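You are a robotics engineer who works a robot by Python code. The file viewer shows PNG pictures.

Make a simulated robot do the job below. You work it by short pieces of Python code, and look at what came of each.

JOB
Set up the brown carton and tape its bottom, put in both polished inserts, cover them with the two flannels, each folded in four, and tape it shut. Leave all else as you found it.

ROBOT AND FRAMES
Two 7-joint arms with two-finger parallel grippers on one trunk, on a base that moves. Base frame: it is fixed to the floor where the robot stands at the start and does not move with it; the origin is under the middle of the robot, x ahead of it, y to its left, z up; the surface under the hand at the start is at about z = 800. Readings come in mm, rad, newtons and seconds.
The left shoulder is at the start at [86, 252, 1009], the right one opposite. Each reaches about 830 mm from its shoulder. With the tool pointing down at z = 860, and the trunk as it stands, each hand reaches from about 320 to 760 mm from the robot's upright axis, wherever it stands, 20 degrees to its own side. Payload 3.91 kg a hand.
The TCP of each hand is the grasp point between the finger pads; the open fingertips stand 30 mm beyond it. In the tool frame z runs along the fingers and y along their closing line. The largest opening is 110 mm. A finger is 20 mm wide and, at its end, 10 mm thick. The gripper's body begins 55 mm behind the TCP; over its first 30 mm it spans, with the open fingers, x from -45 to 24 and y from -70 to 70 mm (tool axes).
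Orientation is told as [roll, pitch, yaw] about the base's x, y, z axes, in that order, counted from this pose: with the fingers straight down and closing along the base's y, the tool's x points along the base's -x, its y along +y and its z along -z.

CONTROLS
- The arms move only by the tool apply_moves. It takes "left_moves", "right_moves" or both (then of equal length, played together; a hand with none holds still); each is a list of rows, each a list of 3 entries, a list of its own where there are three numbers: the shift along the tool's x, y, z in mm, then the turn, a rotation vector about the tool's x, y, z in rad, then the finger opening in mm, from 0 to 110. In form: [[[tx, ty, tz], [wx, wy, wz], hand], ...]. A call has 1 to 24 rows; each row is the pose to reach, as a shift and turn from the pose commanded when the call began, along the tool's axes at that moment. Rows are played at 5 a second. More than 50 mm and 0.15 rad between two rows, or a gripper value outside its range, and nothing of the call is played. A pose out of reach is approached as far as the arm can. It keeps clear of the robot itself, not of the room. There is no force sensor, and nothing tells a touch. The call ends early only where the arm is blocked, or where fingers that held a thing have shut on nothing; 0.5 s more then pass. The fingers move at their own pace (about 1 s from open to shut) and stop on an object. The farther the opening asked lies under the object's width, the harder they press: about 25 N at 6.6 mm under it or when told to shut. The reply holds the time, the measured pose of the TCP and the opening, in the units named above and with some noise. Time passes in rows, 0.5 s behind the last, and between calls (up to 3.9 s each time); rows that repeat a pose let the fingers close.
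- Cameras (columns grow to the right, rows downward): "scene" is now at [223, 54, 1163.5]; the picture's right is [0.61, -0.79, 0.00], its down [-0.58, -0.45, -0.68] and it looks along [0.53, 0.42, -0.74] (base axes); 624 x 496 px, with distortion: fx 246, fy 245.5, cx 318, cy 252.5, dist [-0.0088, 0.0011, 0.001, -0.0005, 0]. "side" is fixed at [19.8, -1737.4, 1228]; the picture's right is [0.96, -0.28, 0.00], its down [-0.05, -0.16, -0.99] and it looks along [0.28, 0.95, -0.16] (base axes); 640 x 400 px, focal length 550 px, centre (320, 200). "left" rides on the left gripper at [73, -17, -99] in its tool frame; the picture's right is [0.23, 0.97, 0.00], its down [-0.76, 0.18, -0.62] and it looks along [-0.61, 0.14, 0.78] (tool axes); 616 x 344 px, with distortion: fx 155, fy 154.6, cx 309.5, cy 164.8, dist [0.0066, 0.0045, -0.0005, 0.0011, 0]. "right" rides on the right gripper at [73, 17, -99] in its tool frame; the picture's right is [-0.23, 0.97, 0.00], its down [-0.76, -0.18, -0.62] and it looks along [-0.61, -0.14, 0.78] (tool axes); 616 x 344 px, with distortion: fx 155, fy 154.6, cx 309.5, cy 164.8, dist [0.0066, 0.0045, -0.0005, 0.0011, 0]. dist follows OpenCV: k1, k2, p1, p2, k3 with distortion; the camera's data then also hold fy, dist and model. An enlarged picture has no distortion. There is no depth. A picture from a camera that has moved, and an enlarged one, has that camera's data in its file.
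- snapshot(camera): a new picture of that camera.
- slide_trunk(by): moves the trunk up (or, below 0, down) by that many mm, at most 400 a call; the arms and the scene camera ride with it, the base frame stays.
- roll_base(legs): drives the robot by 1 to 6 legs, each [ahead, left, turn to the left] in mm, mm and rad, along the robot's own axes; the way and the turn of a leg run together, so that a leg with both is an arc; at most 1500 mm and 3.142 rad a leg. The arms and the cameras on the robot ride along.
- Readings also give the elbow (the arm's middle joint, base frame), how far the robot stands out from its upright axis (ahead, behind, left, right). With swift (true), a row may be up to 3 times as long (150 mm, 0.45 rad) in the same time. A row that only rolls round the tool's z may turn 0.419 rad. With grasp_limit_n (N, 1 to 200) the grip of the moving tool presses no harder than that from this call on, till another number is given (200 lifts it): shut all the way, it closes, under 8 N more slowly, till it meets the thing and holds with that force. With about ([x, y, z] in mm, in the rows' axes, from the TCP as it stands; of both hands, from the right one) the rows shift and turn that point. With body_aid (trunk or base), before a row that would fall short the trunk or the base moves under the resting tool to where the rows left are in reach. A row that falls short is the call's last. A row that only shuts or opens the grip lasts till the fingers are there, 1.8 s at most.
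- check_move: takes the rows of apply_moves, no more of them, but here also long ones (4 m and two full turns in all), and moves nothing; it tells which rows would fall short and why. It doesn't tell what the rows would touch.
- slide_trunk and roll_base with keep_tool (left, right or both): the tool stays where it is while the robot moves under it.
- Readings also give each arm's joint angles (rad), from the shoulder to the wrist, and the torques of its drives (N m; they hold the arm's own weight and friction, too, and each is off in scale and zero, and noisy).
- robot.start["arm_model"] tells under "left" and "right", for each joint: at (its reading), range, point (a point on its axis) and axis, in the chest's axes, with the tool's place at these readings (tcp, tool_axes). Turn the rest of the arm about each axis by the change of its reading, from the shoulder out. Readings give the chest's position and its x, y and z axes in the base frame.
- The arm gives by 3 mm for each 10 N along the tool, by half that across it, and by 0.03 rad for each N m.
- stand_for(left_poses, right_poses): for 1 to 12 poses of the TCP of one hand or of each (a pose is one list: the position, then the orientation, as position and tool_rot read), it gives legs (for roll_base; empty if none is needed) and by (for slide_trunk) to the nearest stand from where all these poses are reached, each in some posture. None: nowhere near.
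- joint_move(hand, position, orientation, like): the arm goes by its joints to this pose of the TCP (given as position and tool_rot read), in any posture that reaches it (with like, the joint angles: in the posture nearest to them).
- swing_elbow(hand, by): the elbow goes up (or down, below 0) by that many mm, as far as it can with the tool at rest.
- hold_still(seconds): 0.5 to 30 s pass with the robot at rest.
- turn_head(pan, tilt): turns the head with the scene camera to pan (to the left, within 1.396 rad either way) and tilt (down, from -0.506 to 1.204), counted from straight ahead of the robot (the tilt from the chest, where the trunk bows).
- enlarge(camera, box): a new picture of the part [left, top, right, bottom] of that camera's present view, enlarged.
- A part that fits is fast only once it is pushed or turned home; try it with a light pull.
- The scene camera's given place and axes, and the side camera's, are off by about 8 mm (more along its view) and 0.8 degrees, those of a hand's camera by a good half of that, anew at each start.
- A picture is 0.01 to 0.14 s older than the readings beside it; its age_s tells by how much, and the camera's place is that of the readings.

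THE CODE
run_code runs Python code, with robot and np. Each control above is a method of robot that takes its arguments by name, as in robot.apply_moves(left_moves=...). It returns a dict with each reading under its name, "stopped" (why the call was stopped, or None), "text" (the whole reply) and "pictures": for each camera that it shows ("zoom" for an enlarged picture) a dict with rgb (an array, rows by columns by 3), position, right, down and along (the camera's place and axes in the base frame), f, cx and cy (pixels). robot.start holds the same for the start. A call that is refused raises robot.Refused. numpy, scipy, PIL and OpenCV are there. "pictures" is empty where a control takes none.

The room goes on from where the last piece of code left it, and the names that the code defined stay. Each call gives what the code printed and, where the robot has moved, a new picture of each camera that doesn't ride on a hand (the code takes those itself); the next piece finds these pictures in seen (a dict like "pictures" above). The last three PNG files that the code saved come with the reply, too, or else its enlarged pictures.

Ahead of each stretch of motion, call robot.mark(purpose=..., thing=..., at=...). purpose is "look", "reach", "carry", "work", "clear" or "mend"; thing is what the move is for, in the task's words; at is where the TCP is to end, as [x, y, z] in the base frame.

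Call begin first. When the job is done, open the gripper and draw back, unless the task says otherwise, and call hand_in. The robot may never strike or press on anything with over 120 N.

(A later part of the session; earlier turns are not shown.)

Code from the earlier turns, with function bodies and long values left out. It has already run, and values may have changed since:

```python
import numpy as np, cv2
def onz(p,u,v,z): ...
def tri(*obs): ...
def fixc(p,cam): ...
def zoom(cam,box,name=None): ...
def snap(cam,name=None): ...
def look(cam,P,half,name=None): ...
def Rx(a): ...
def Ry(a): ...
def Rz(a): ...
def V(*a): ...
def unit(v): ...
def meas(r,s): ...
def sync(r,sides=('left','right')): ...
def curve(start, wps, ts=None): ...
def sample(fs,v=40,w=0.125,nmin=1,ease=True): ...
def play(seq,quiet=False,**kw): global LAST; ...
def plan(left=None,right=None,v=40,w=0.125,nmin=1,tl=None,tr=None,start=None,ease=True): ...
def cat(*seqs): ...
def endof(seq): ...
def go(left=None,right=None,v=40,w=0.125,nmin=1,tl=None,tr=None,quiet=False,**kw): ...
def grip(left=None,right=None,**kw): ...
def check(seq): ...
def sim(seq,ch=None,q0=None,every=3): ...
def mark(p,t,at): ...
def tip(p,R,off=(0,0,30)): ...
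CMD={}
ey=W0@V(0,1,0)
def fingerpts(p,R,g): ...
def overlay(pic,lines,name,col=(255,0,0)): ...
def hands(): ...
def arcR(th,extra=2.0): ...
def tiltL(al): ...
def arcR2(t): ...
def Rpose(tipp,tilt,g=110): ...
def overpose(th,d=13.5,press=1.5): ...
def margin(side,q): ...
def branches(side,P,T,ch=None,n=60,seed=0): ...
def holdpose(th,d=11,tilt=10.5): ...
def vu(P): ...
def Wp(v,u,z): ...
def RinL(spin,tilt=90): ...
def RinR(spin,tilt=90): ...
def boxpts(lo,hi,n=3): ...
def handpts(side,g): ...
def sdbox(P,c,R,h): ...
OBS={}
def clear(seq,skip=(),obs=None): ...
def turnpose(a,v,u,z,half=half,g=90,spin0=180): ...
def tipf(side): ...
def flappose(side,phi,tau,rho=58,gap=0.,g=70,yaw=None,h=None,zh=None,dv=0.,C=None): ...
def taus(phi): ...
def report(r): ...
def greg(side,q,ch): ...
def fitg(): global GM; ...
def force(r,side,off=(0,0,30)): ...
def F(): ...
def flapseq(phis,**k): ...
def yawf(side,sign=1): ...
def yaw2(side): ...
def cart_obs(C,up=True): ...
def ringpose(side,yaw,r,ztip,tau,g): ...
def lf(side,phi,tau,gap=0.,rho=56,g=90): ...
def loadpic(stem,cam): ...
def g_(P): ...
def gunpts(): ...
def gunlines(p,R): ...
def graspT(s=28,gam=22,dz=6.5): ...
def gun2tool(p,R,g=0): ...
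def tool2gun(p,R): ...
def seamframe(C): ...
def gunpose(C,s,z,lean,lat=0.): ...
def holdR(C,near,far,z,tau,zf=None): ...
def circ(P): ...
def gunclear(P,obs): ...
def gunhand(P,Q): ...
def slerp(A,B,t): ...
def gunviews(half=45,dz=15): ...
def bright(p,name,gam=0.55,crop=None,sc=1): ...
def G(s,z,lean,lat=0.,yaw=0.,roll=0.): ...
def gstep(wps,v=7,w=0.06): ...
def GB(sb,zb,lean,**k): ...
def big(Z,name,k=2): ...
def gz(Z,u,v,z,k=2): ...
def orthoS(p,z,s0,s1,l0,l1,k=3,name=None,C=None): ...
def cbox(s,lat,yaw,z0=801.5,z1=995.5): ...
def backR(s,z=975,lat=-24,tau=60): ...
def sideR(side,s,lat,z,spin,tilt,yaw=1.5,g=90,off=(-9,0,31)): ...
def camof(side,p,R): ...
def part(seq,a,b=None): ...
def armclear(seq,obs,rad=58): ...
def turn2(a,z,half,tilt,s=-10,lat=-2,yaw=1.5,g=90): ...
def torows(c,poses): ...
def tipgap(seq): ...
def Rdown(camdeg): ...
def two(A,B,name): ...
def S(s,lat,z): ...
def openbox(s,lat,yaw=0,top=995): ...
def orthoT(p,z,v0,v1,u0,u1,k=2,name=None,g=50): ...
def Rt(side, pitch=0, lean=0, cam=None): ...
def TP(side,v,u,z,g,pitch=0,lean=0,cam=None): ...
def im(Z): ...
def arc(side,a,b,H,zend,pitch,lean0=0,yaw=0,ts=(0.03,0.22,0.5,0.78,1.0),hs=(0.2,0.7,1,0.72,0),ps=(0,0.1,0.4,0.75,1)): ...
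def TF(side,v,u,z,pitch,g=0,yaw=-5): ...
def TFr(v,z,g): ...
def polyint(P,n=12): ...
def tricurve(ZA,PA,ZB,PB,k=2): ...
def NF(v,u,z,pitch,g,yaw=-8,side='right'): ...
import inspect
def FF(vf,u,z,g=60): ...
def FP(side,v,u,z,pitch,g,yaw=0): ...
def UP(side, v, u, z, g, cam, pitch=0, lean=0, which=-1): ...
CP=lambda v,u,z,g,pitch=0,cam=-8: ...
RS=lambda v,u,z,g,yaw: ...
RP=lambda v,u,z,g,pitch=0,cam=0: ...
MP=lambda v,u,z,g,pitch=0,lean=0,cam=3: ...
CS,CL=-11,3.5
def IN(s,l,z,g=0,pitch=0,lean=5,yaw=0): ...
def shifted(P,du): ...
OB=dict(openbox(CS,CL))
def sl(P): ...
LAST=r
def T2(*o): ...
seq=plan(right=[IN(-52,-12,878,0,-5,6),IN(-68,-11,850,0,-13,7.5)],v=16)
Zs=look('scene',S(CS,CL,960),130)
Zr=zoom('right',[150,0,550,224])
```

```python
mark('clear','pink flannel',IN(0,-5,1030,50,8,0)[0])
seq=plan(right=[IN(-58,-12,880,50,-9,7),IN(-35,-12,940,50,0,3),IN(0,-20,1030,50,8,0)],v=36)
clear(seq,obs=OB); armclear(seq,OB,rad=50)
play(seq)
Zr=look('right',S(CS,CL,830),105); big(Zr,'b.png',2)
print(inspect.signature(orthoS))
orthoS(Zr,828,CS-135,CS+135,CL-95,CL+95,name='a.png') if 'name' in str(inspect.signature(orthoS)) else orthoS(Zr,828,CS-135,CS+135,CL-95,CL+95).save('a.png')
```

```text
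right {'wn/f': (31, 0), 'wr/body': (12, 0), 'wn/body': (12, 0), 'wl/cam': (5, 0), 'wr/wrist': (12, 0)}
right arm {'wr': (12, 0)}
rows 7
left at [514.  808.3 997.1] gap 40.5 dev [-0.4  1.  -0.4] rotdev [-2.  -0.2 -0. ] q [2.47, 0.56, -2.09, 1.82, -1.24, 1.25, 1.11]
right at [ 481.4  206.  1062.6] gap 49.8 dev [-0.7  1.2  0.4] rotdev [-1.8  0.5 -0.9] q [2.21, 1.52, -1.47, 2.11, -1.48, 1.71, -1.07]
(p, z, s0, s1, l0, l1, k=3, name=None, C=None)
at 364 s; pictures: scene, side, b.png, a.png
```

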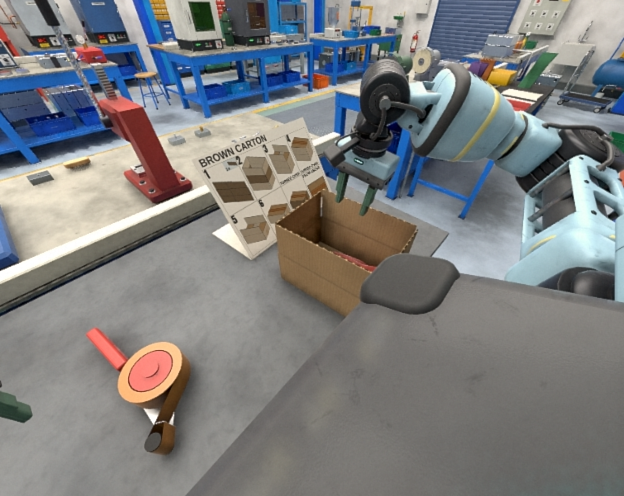

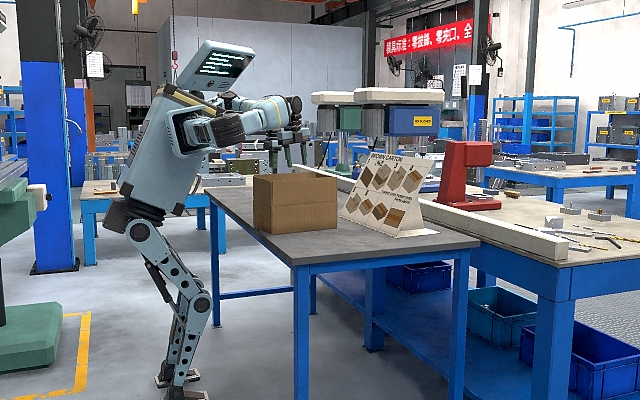

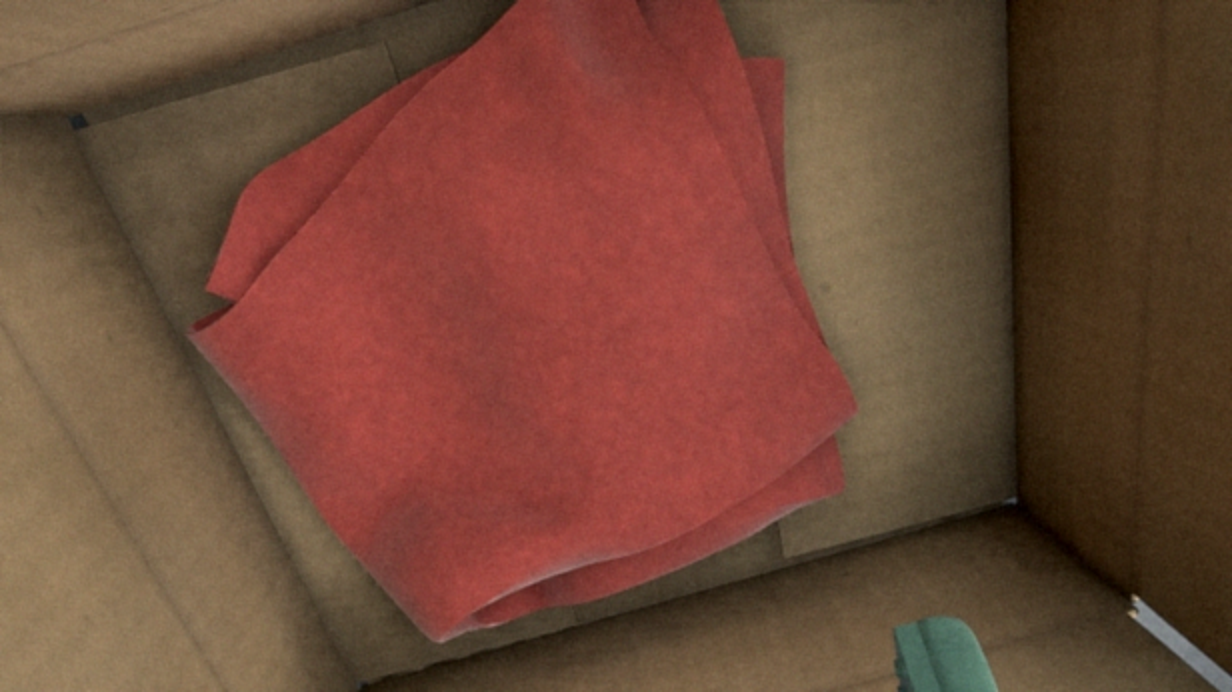

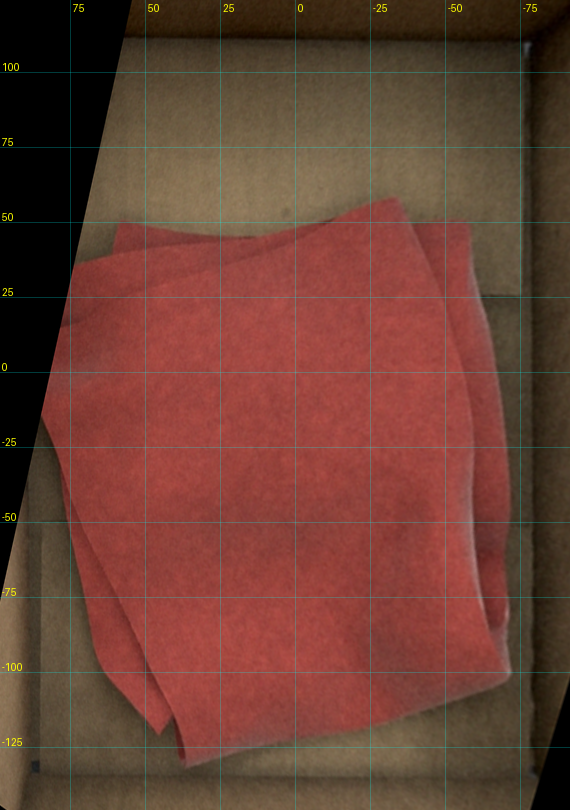

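```python
Zr=zoom('right',[200,0,380,101]); big(Zr,'b.png',2)
orthoS(Zr,822,CS-135,CS+135,CL-95,CL+95,name='a.png')
Zs=look('scene',S(CS,CL,900),130); big(Zs,'c.png',2)
```

```text
at 364 s; pictures: b.png, a.png, c.png
```

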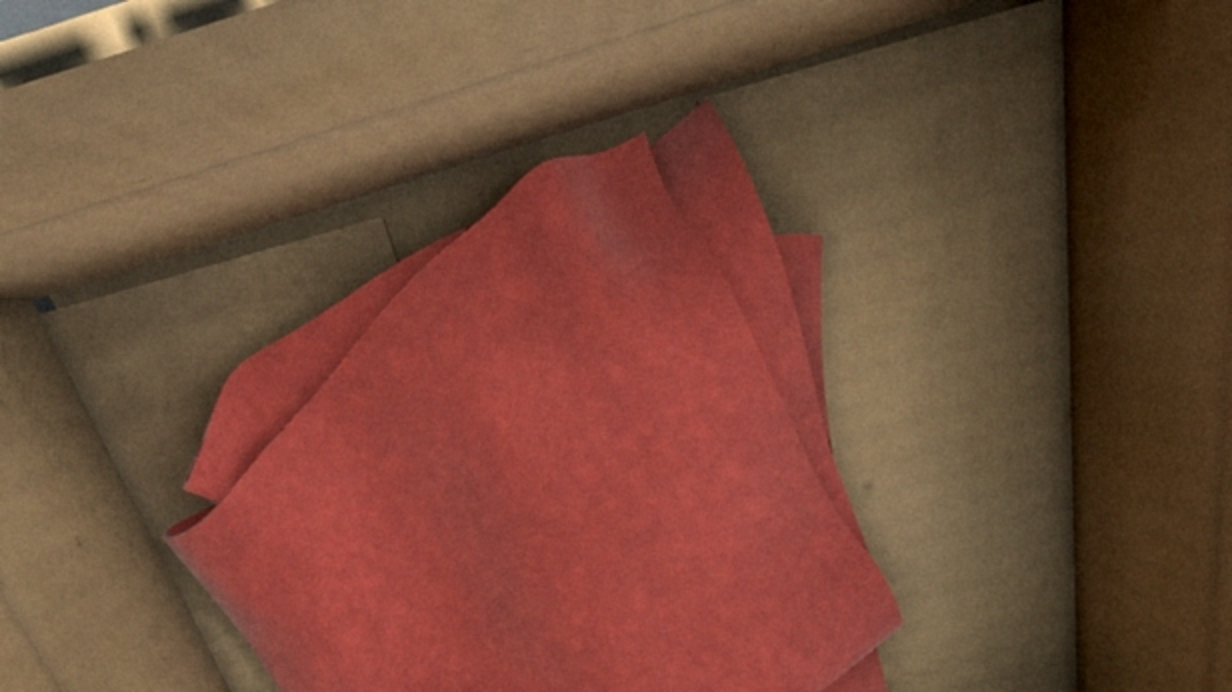

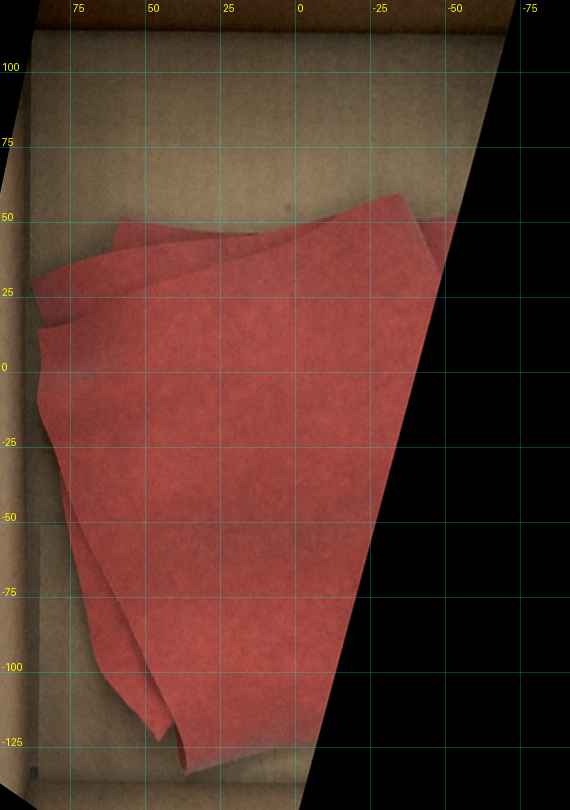

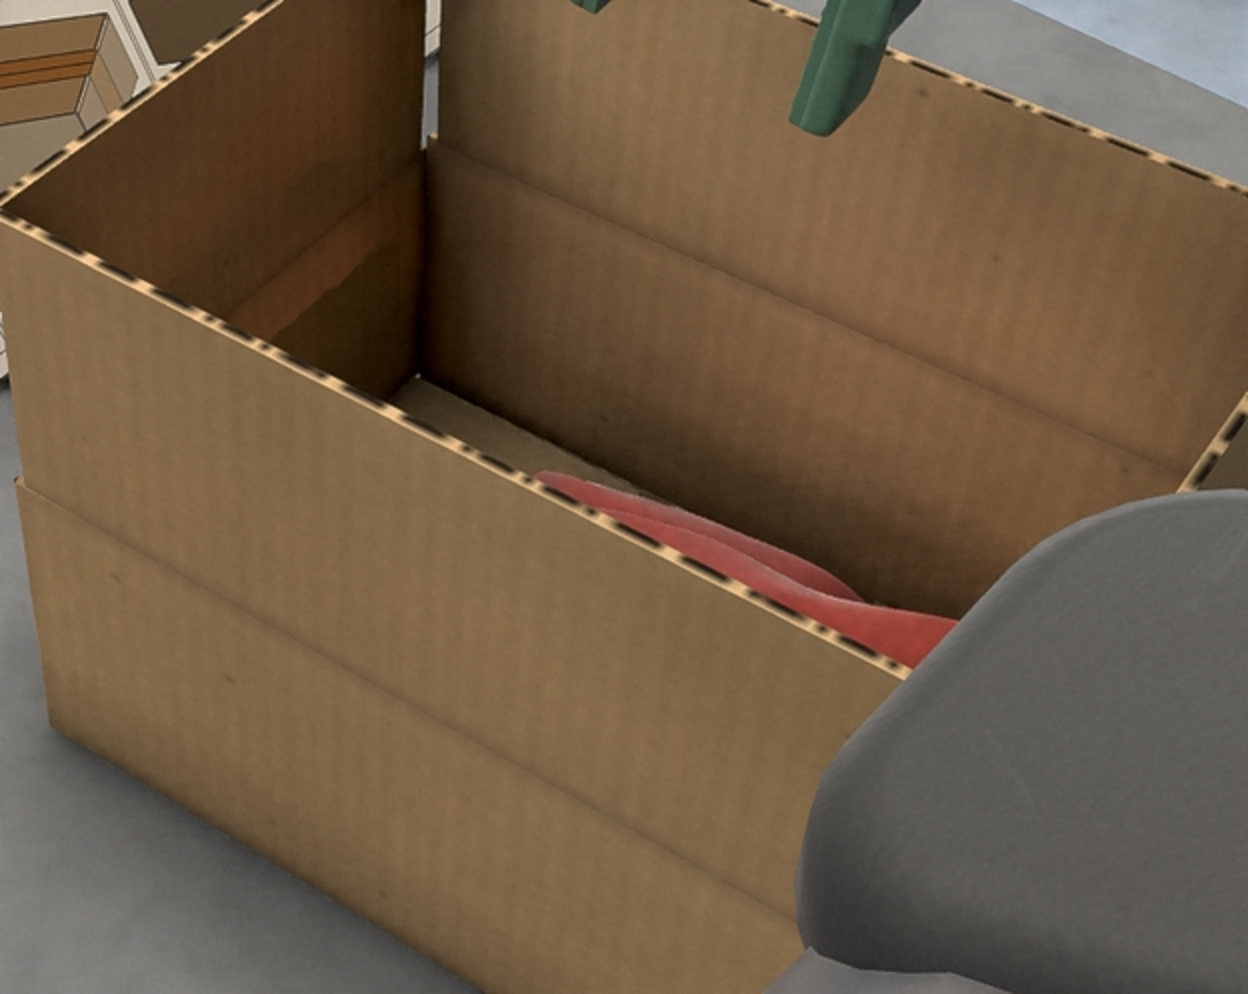

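```python
def legto(v,u,h):
    x,y,h0=LAST['robot x, y, heading']; D=Wp(v,u,0)[:2]-np.array([x,y]); dh=h-h0; a=h0+dh/2
    return [float(D@[np.cos(a),np.sin(a)]),float(D@[-np.sin(a),np.cos(a)]),float(dh)]
mark('reach','blue flannel',CMD['right'][0]+ey*490)
r=robot.roll_base(legs=[legto(110,1080,0.098)]); LAST=r; sync(r); print(r['stopped'],r['robot x, y, heading'],vu([*r['robot x, y, heading'][:2],0]))
r=robot.turn_head(pan=0,tilt=0.8); LAST=r
Zs=look('scene',Wp(890,1060,820),120); big(Zs,'a.png',2)
orthoT(Zs,803,780,1040,880,1220,k=3.5,name='b.png',g=20)
print(vu(CMD['left'][0]),vu(CMD['right'][0]))
```

```text
None [3.1, 1086.0, 0.102] [ 109.1 1080.5    0. ]
[ 595.6 1236.5  997.3] [ 498.8  640.9 1062.6]
at 371 s; pictures: scene, side, a.png, b.png
```

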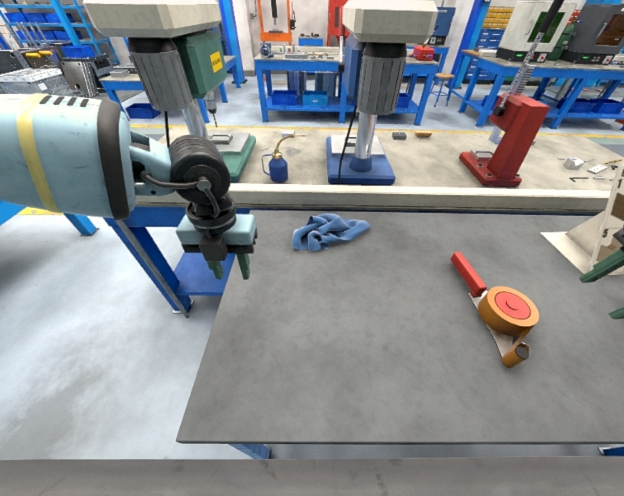

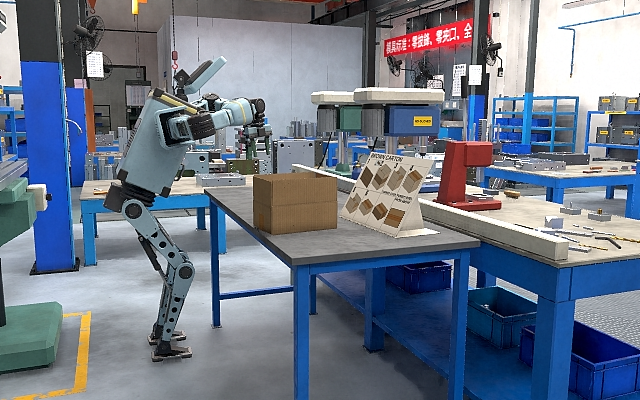

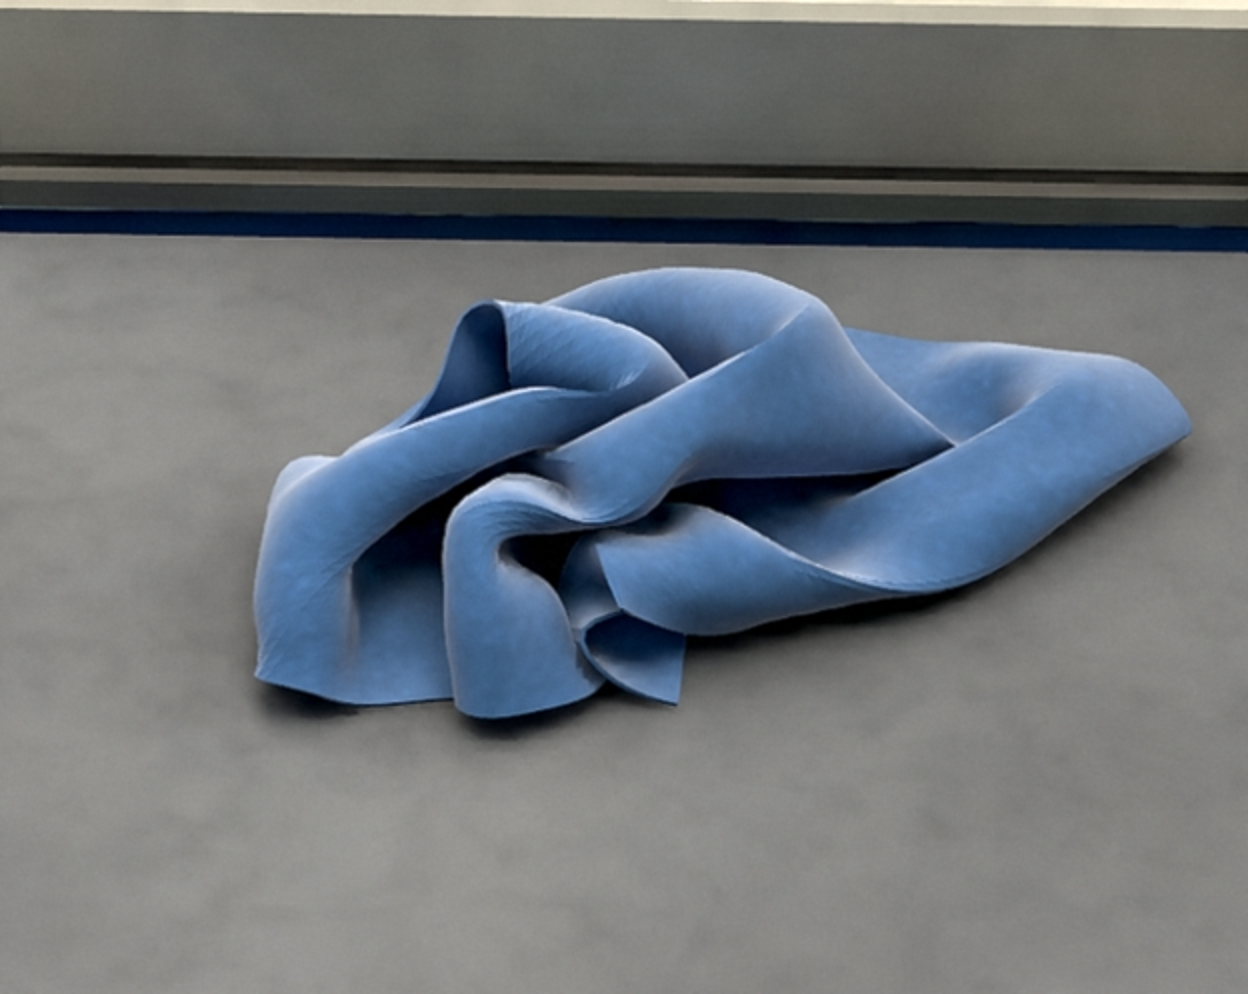

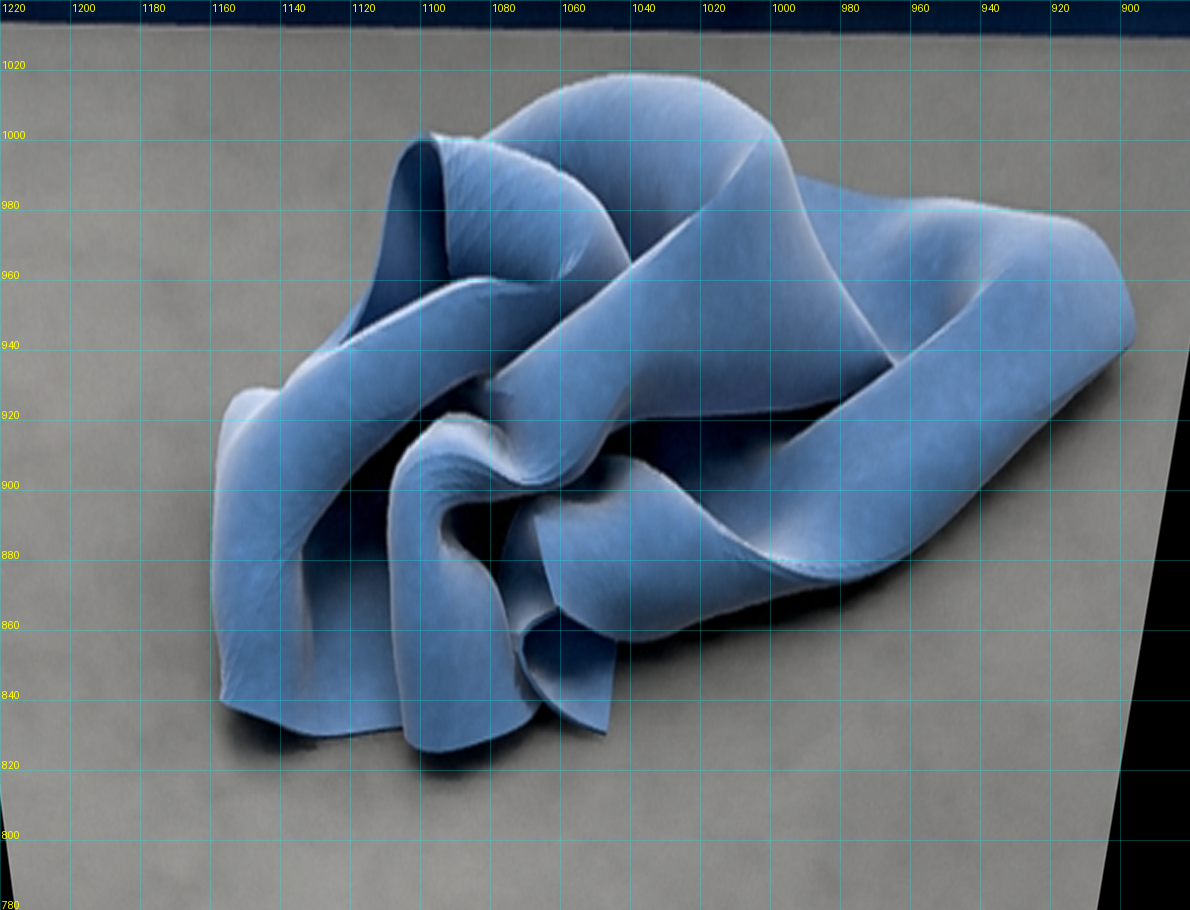

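```python
PL=TP('left',790,1190,895,40,30,0,-10); PR=TP('right',790,970,895,40,30,0,10)
mark('reach','blue flannel',PL[0])
seq=plan(left=[PL],right=[TP('right',620,790,990,45,18,0,55),PR],v=45,w=0.13)
sim(seq,every=6); clear(seq,obs={'table':OBS['table']})
play(seq)
Zl=look('left',Wp(880,1070,815),110); Zr=look('right',Wp(880,1050,815),110); Zs=look('scene',Wp(880,1080,815),90)
big(Zl,'a.png',2); big(Zr,'b.png',2); big(Zs,'c.png',2)
```

```text
left 0 p [ 481. 1287.  994.] err 0 0.00 [2.41, 0.57, -2.02, 1.81, -1.3, 1.28, 1.12] elbow [ 294. 1524. 1261.] wrist [ 476. 1287. 1184.]
left 6 p [ 573. 1273.  956.] err 0 0.00 [2.14, 0.49, -1.81, 1.6, -1.73, 1.27, 1.06] elbow [ 327. 1501. 1190.] wrist [ 519. 1265. 1138.]
left 12 p [ 654. 1260.  923.] err 0 0.00 [1.98, 0.37, -1.74, 1.36, -2.04, 1.13, 0.96] elbow [ 345. 1466. 1142.] wrist [ 559. 1251. 1088.]
right 0 p [ 442.  702. 1060.] err 0 0.00 [2.15, 1.48, -1.42, 2.12, -1.5, 1.69, -0.95] elbow [ 176.  517. 1169.] wrist [ 412.  699. 1248.]
right 6 p [ 550.  875. 1010.] err 0 0.00 [1.95, 0.95, -1.4, 1.98, -1.85, 1.52, 0.17] elbow [ 328.  607. 1149.] wrist [ 486.  869. 1189.]
right 12 p [ 675. 1041.  923.] err 0 0.00 [1.84, 0.38, -1.51, 1.36, -2.18, 1.26, 0.89] elbow [ 410.  775. 1104.] wrist [ 581. 1032. 1088.]
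left {}
right {}
hand-hand 74 12
rows 13
left at [ 653.8 1259.8  922.7] gap 40.5 dev [-0.1 -0.  -0.4] rotdev [ 3.1  3.5 -2. ] q [2.24, 0.28, -2.17, 1.36, -1.76, 0.87, 1.06]
right at [ 675.6 1041.   922.6] gap 40.8 dev [ 0.2  0.1 -0.5] rotdev [-2.5 -0.9  1.5] q [1.87, 0.38, -1.56, 1.36, -2.15, 1.23, 0.91]
at 374 s; pictures: scene, side, a.png, b.png, c.png
```

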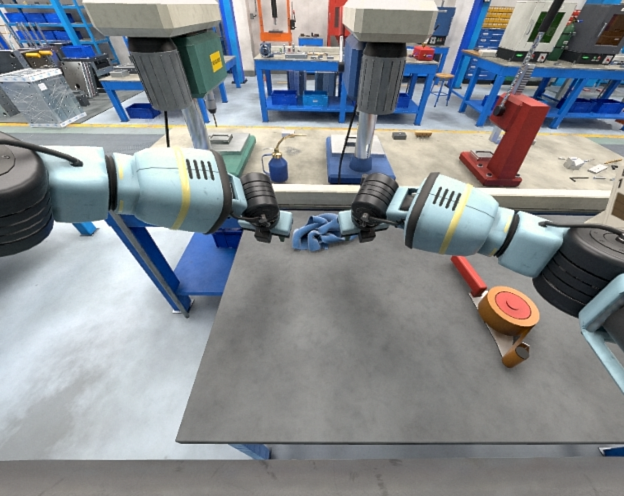

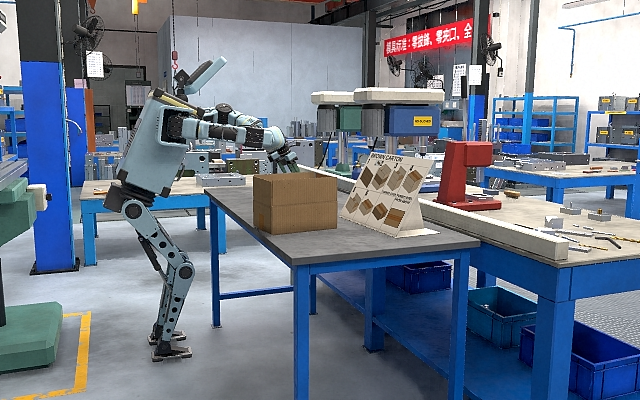

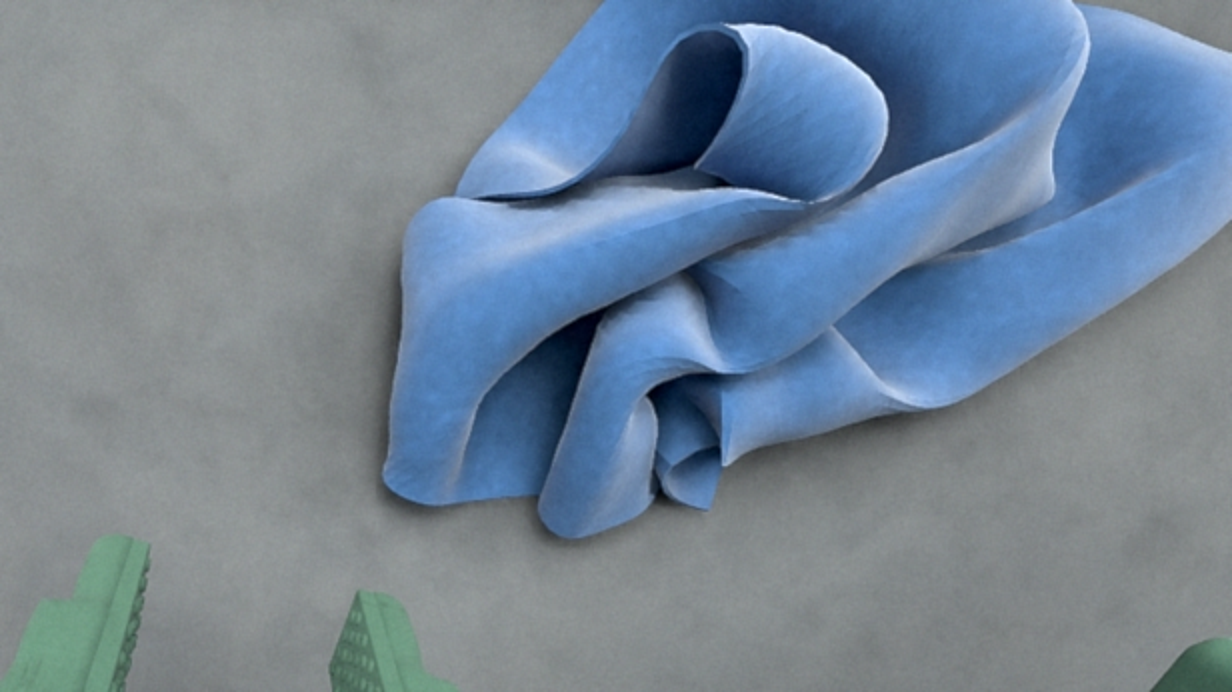

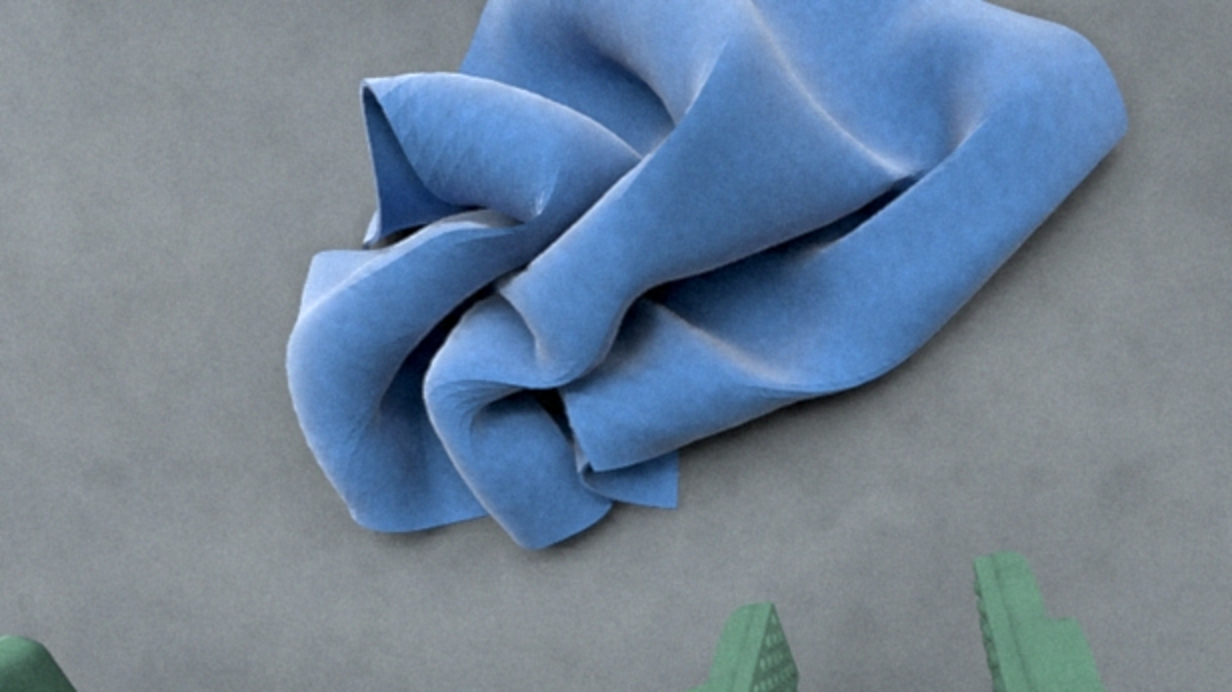

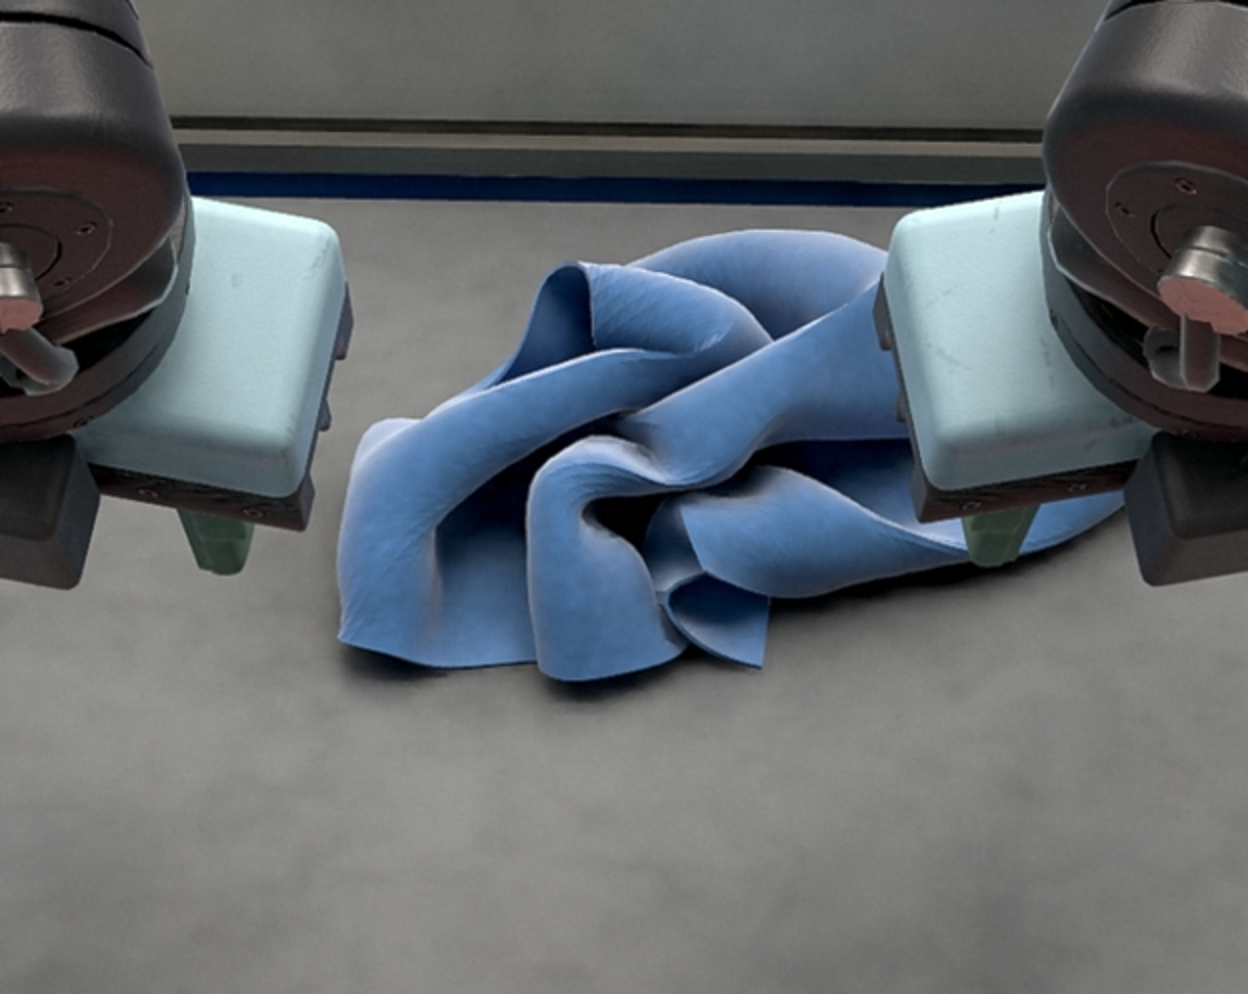

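```python
def T3(*o):
    X,res=tri(*[(Z,u/2,v/2) for Z,u,v in o]); return np.round(vu(X),1),res
print('A',T3((Zl,707,511),(Zr,677,507)),T3((Zl,707,511),(Zr,677,507),(Zs,762,668)))
print('B',T3((Zl,724,465),(Zr,595,470)),T3((Zl,724,465),(Zr,595,470),(Zs,705,570)))
print('C',T3((Zl,385,470),(Zr,352,515)),T3((Zl,385,470),(Zr,352,515),(Zs,340,638)))
Pq=Wp(835,1055,815)
Zl2=look('left',Pq,35); Zr2=look('right',Pq,35); Zs2=look('scene',Pq,35)
big(Zl2,'a.png',2); big(Zr2,'b.png',2); big(Zs2,'c.png',2)
```

```text
A (array([ 830. , 1035. ,  809.9]), [1.0, 1.0]) (array([ 829.5, 1039.3,  807.2]), [5.4, 3.4, 7.9])
B (array([ 837.5, 1050.5,  836.8]), [1.5, 1.5]) (array([ 837. , 1054.9,  834.3]), [5.5, 3.3, 7.5])
C (array([ 833.8, 1144.2,  812.3]), [2.9, 2.9]) (array([ 833.8, 1148.9,  809.7]), [6.0, 3.4, 6.8])
at 374 s; pictures: a.png, b.png, c.png
```

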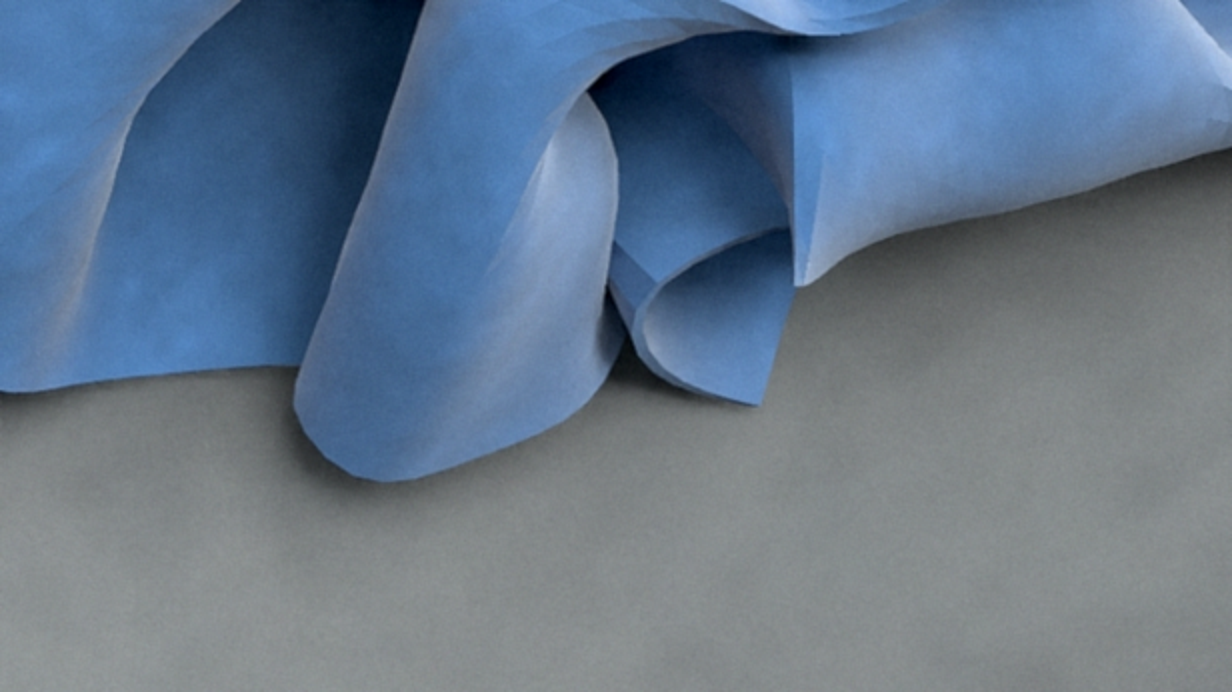

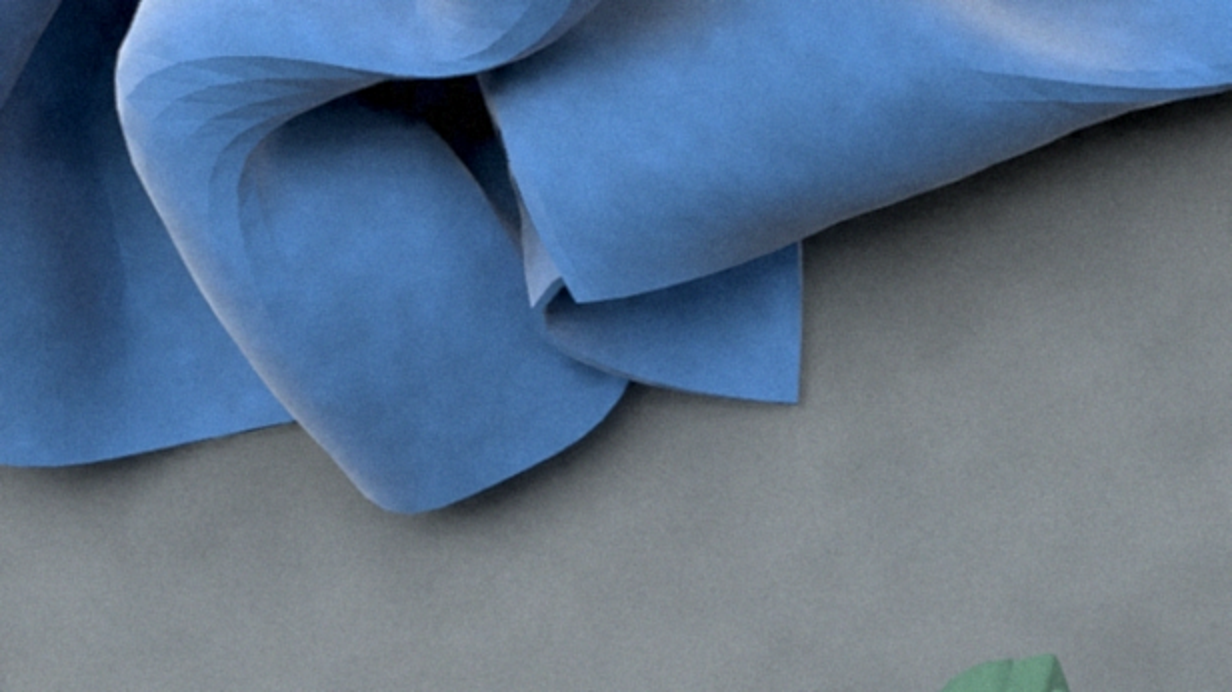

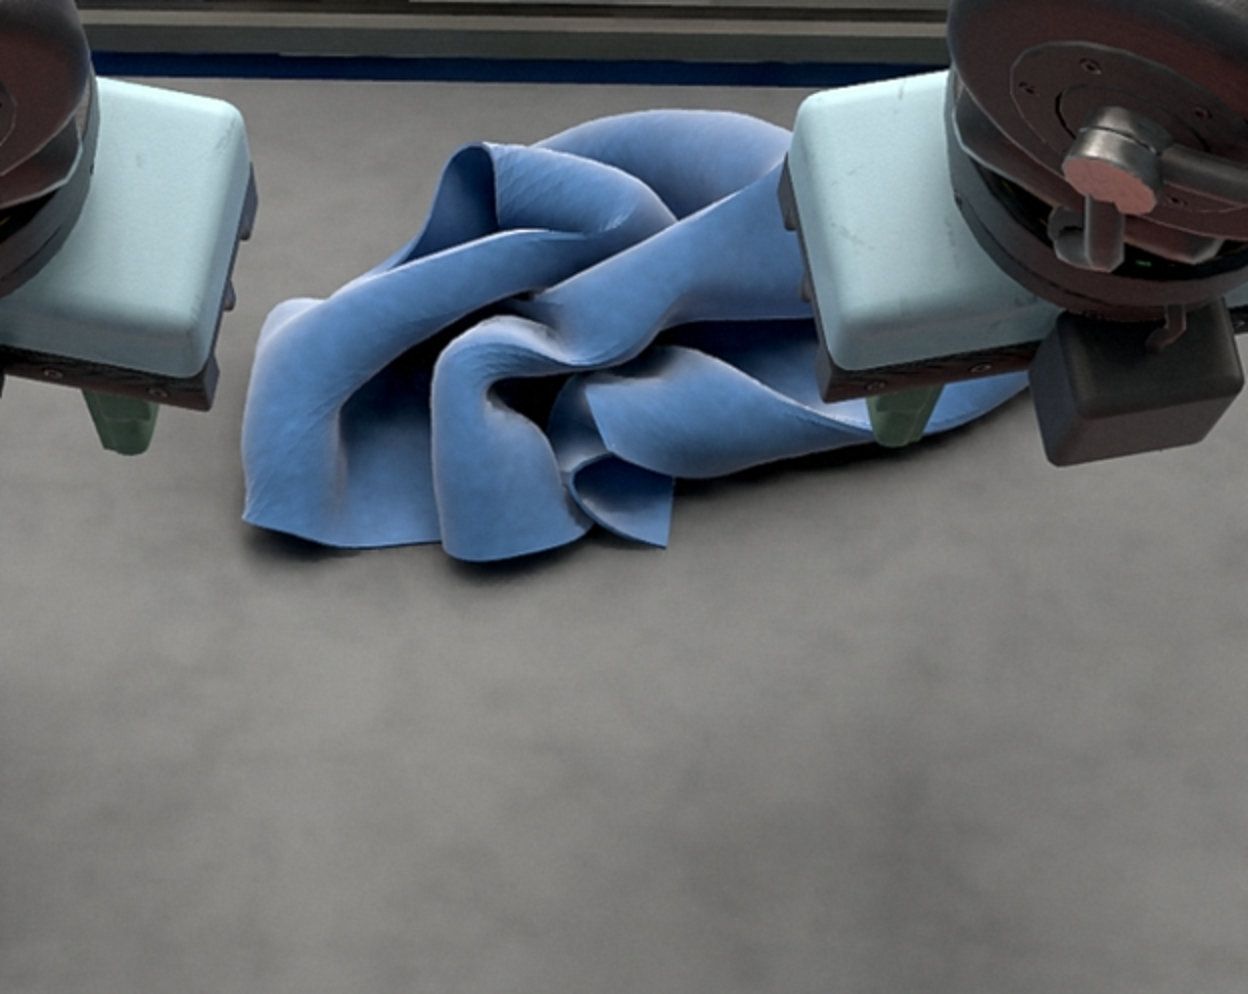

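```python
Pq=Wp(840,1140,815)
Zl3=look('left',Pq,30); Zr3=look('right',Pq,30)
Pq=Wp(920,1090,840)
Zl4=look('left',Pq,45); Zr4=look('right',Pq,45)
two(im(Zl3),im(Zr3),'a.png'); two(im(Zl4),im(Zr4),'b.png')
big(Zl3,'c.png',2)
print('D',T3((Zl,697,165),(Zs,594,337)), 'top',T3((Zl,735,28),(Zr,366,82)))
```

```text
D (array([ 897.3, 1088.8,  861.5]), [3.6, 3.6]) top (array([ 922.1, 1085.1,  866.6]), [3.1, 3.1])
at 374 s; pictures: a.png, b.png, c.png
```

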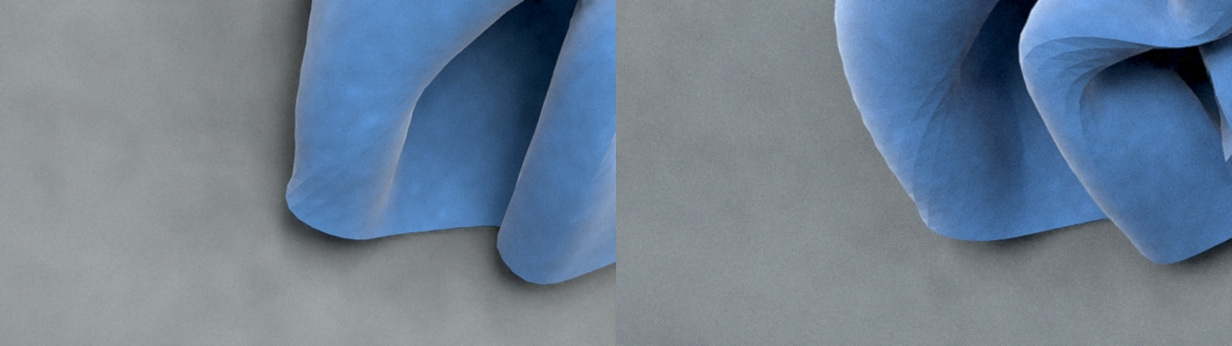

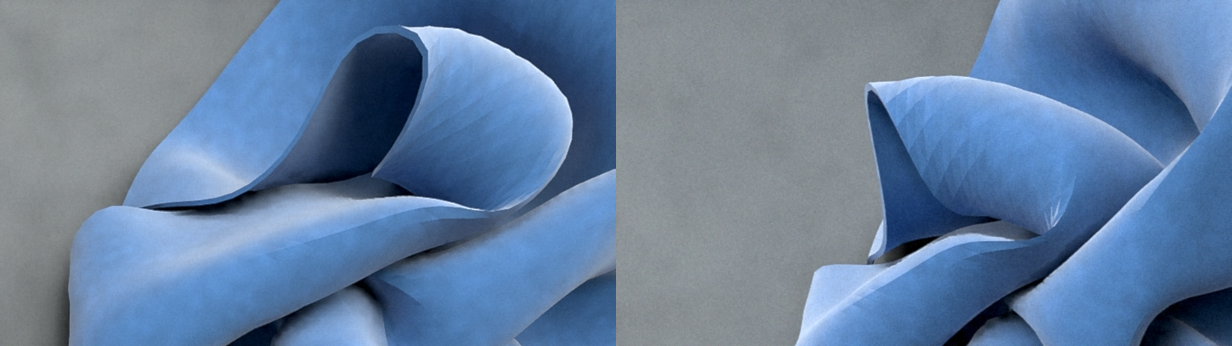

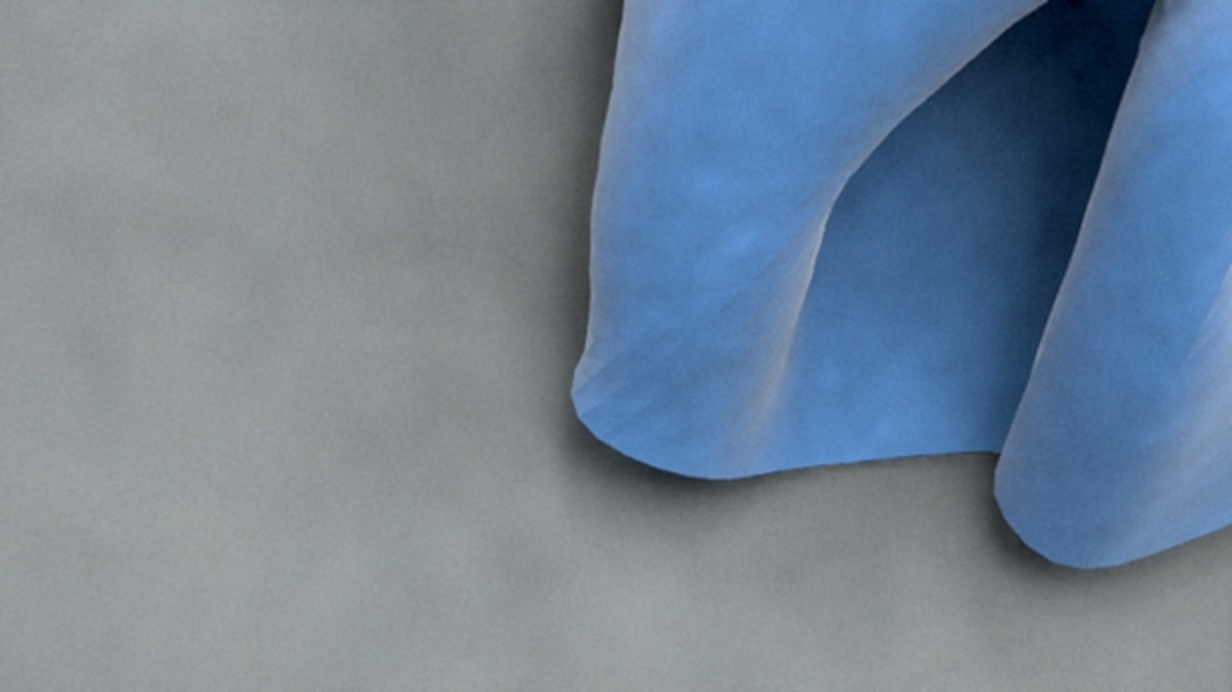

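```python
PA=np.array([(760,405),(690,387),(650,365),(636,335),(645,298),(680,270),(730,243)])
PB=np.array([(798,402),(750,400),(700,395),(630,378),(570,355),(550,335),(545,318),(550,298),(562,285)])
C_=tricurve(Zl2,PA,Zr2,PB)
print('contact',T3((Zl2,610,285),(Zr2,532,305)))
# rays for the wall silhouettes
for z in (810,815,820,825): print(z,np.round(vu(onz(Zl2,636/2,335/2,z))),np.round(vu(onz(Zr2,545/2,320/2,z))),np.round(vu(onz(Zs2,572/2,492/2,z))))
print('A on table: L',vu(onz(Zl2,760/2,405/2,803)),'R',vu(onz(Zr2,798/2,402/2,803)))
```

```text
[ 828. 1045.  826.] 0.0
[ 830. 1052.  823.] 0.1
[ 832. 1057.  823.] 0.0
[ 835. 1059.  824.] 0.0
[ 840. 1059.  823.] 0.0
[ 841. 1057.  826.] 2.2
[ 841. 1055.  831.] 5.1
contact (array([ 840. , 1062.1,  821.7]), [1.1, 1.1])
810 [ 838. 1051.  810.] [ 840. 1066.  810.] [ 843. 1071.  810.]
815 [ 837. 1054.  815.] [ 839. 1063.  815.] [ 838. 1071.  815.]
820 [ 836. 1057.  820.] [ 837. 1061.  820.] [ 833. 1071.  820.]
825 [ 835. 1060.  825.] [ 836. 1059.  825.] [ 828. 1071.  825.]
A on table: L [ 832.7 1029.4  803. ] R [ 829.8 1037.2  803. ]
at 374 s; pictures: none, as the robot has not moved
```

```python
AP=lambda v,u,z,g,pitch=58,cam=0: TP('right',v,u,z,g,pitch,0,cam)
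mark('reach','blue flannel',AP(848,1062,814,12)[0])
PL2=TP('left',700,1290,930,45,10,-35,-70)
seq=plan(right=[AP(805,1045,845,20,50,3),AP(824,1062,816,12)],left=[PL2],v=35)
sim(seq,every=5); clear(seq,obs={'table':OBS['table']})
play(seq)
Zr2=zoom('right',[240,70,380,149]); big(Zr2,'b.png',2)
Zs2=look('scene',Wp(835,1055,815),35); big(Zs2,'c.png',2)
```

```text
left 0 p [ 648. 1267.  925.] err 0 0.00 [2.21, 0.36, -2.09, 1.42, -1.81, 0.87, 0.99] elbow [ 343. 1463. 1204.] wrist [ 553. 1267. 1090.]
left 5 p [ 598. 1328.  944.] err 0 0.00 [2.01, 0.77, -1.72, 1.59, -1.57, 0.85, 0.03] elbow [ 274. 1575. 1150.] wrist [ 521. 1396. 1104.]
left 9 p [ 563. 1370.  956.] err 0 0.00 [1.85, 0.9, -1.47, 1.53, -1.25, 1.05, -0.66] elbow [ 240. 1603. 1121.] wrist [ 520. 1473. 1109.]
right 0 p [ 675. 1050.  919.] err 0 0.00 [1.87, 0.37, -1.58, 1.37, -2.19, 1.21, 0.96] elbow [ 413.  779. 1109.] wrist [ 575. 1040. 1080.]
right 5 p [ 674. 1109.  875.] err 0 0.00 [1.77, 0.24, -1.69, 1.35, -2.6, 1.11, 1.37] elbow [ 411.  821. 1075.] wrist [ 535. 1095. 1003.]
right 9 p [ 689. 1135.  833.] err 0 0.00 [1.75, 0.1, -1.9, 1.16, -2.83, 0.99, 1.74] elbow [ 407.  866. 1062.] wrist [ 529. 1119.  934.]
left {}
right {'table/f': (7, 9), 'table/body': (24, 9)}
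hand-hand 75 0
rows 10
left at [ 563.3 1368.9  955.9] gap 43.5 dev [-0.1 -1.  -0.3] rotdev [ 2.8 -0.6 -2.5] q [2.09, 0.88, -1.84, 1.53, -1.04, 0.9, -0.74]
right at [ 688.7 1134.9  833.4] gap 13.8 dev [-0.3  0.2  0.2] rotdev [-2.6 -1.   2.6] q [1.72, 0.11, -1.85, 1.16, -2.86, 1.0, 1.7]
at 377 s; pictures: scene, side, b.png, c.png
```

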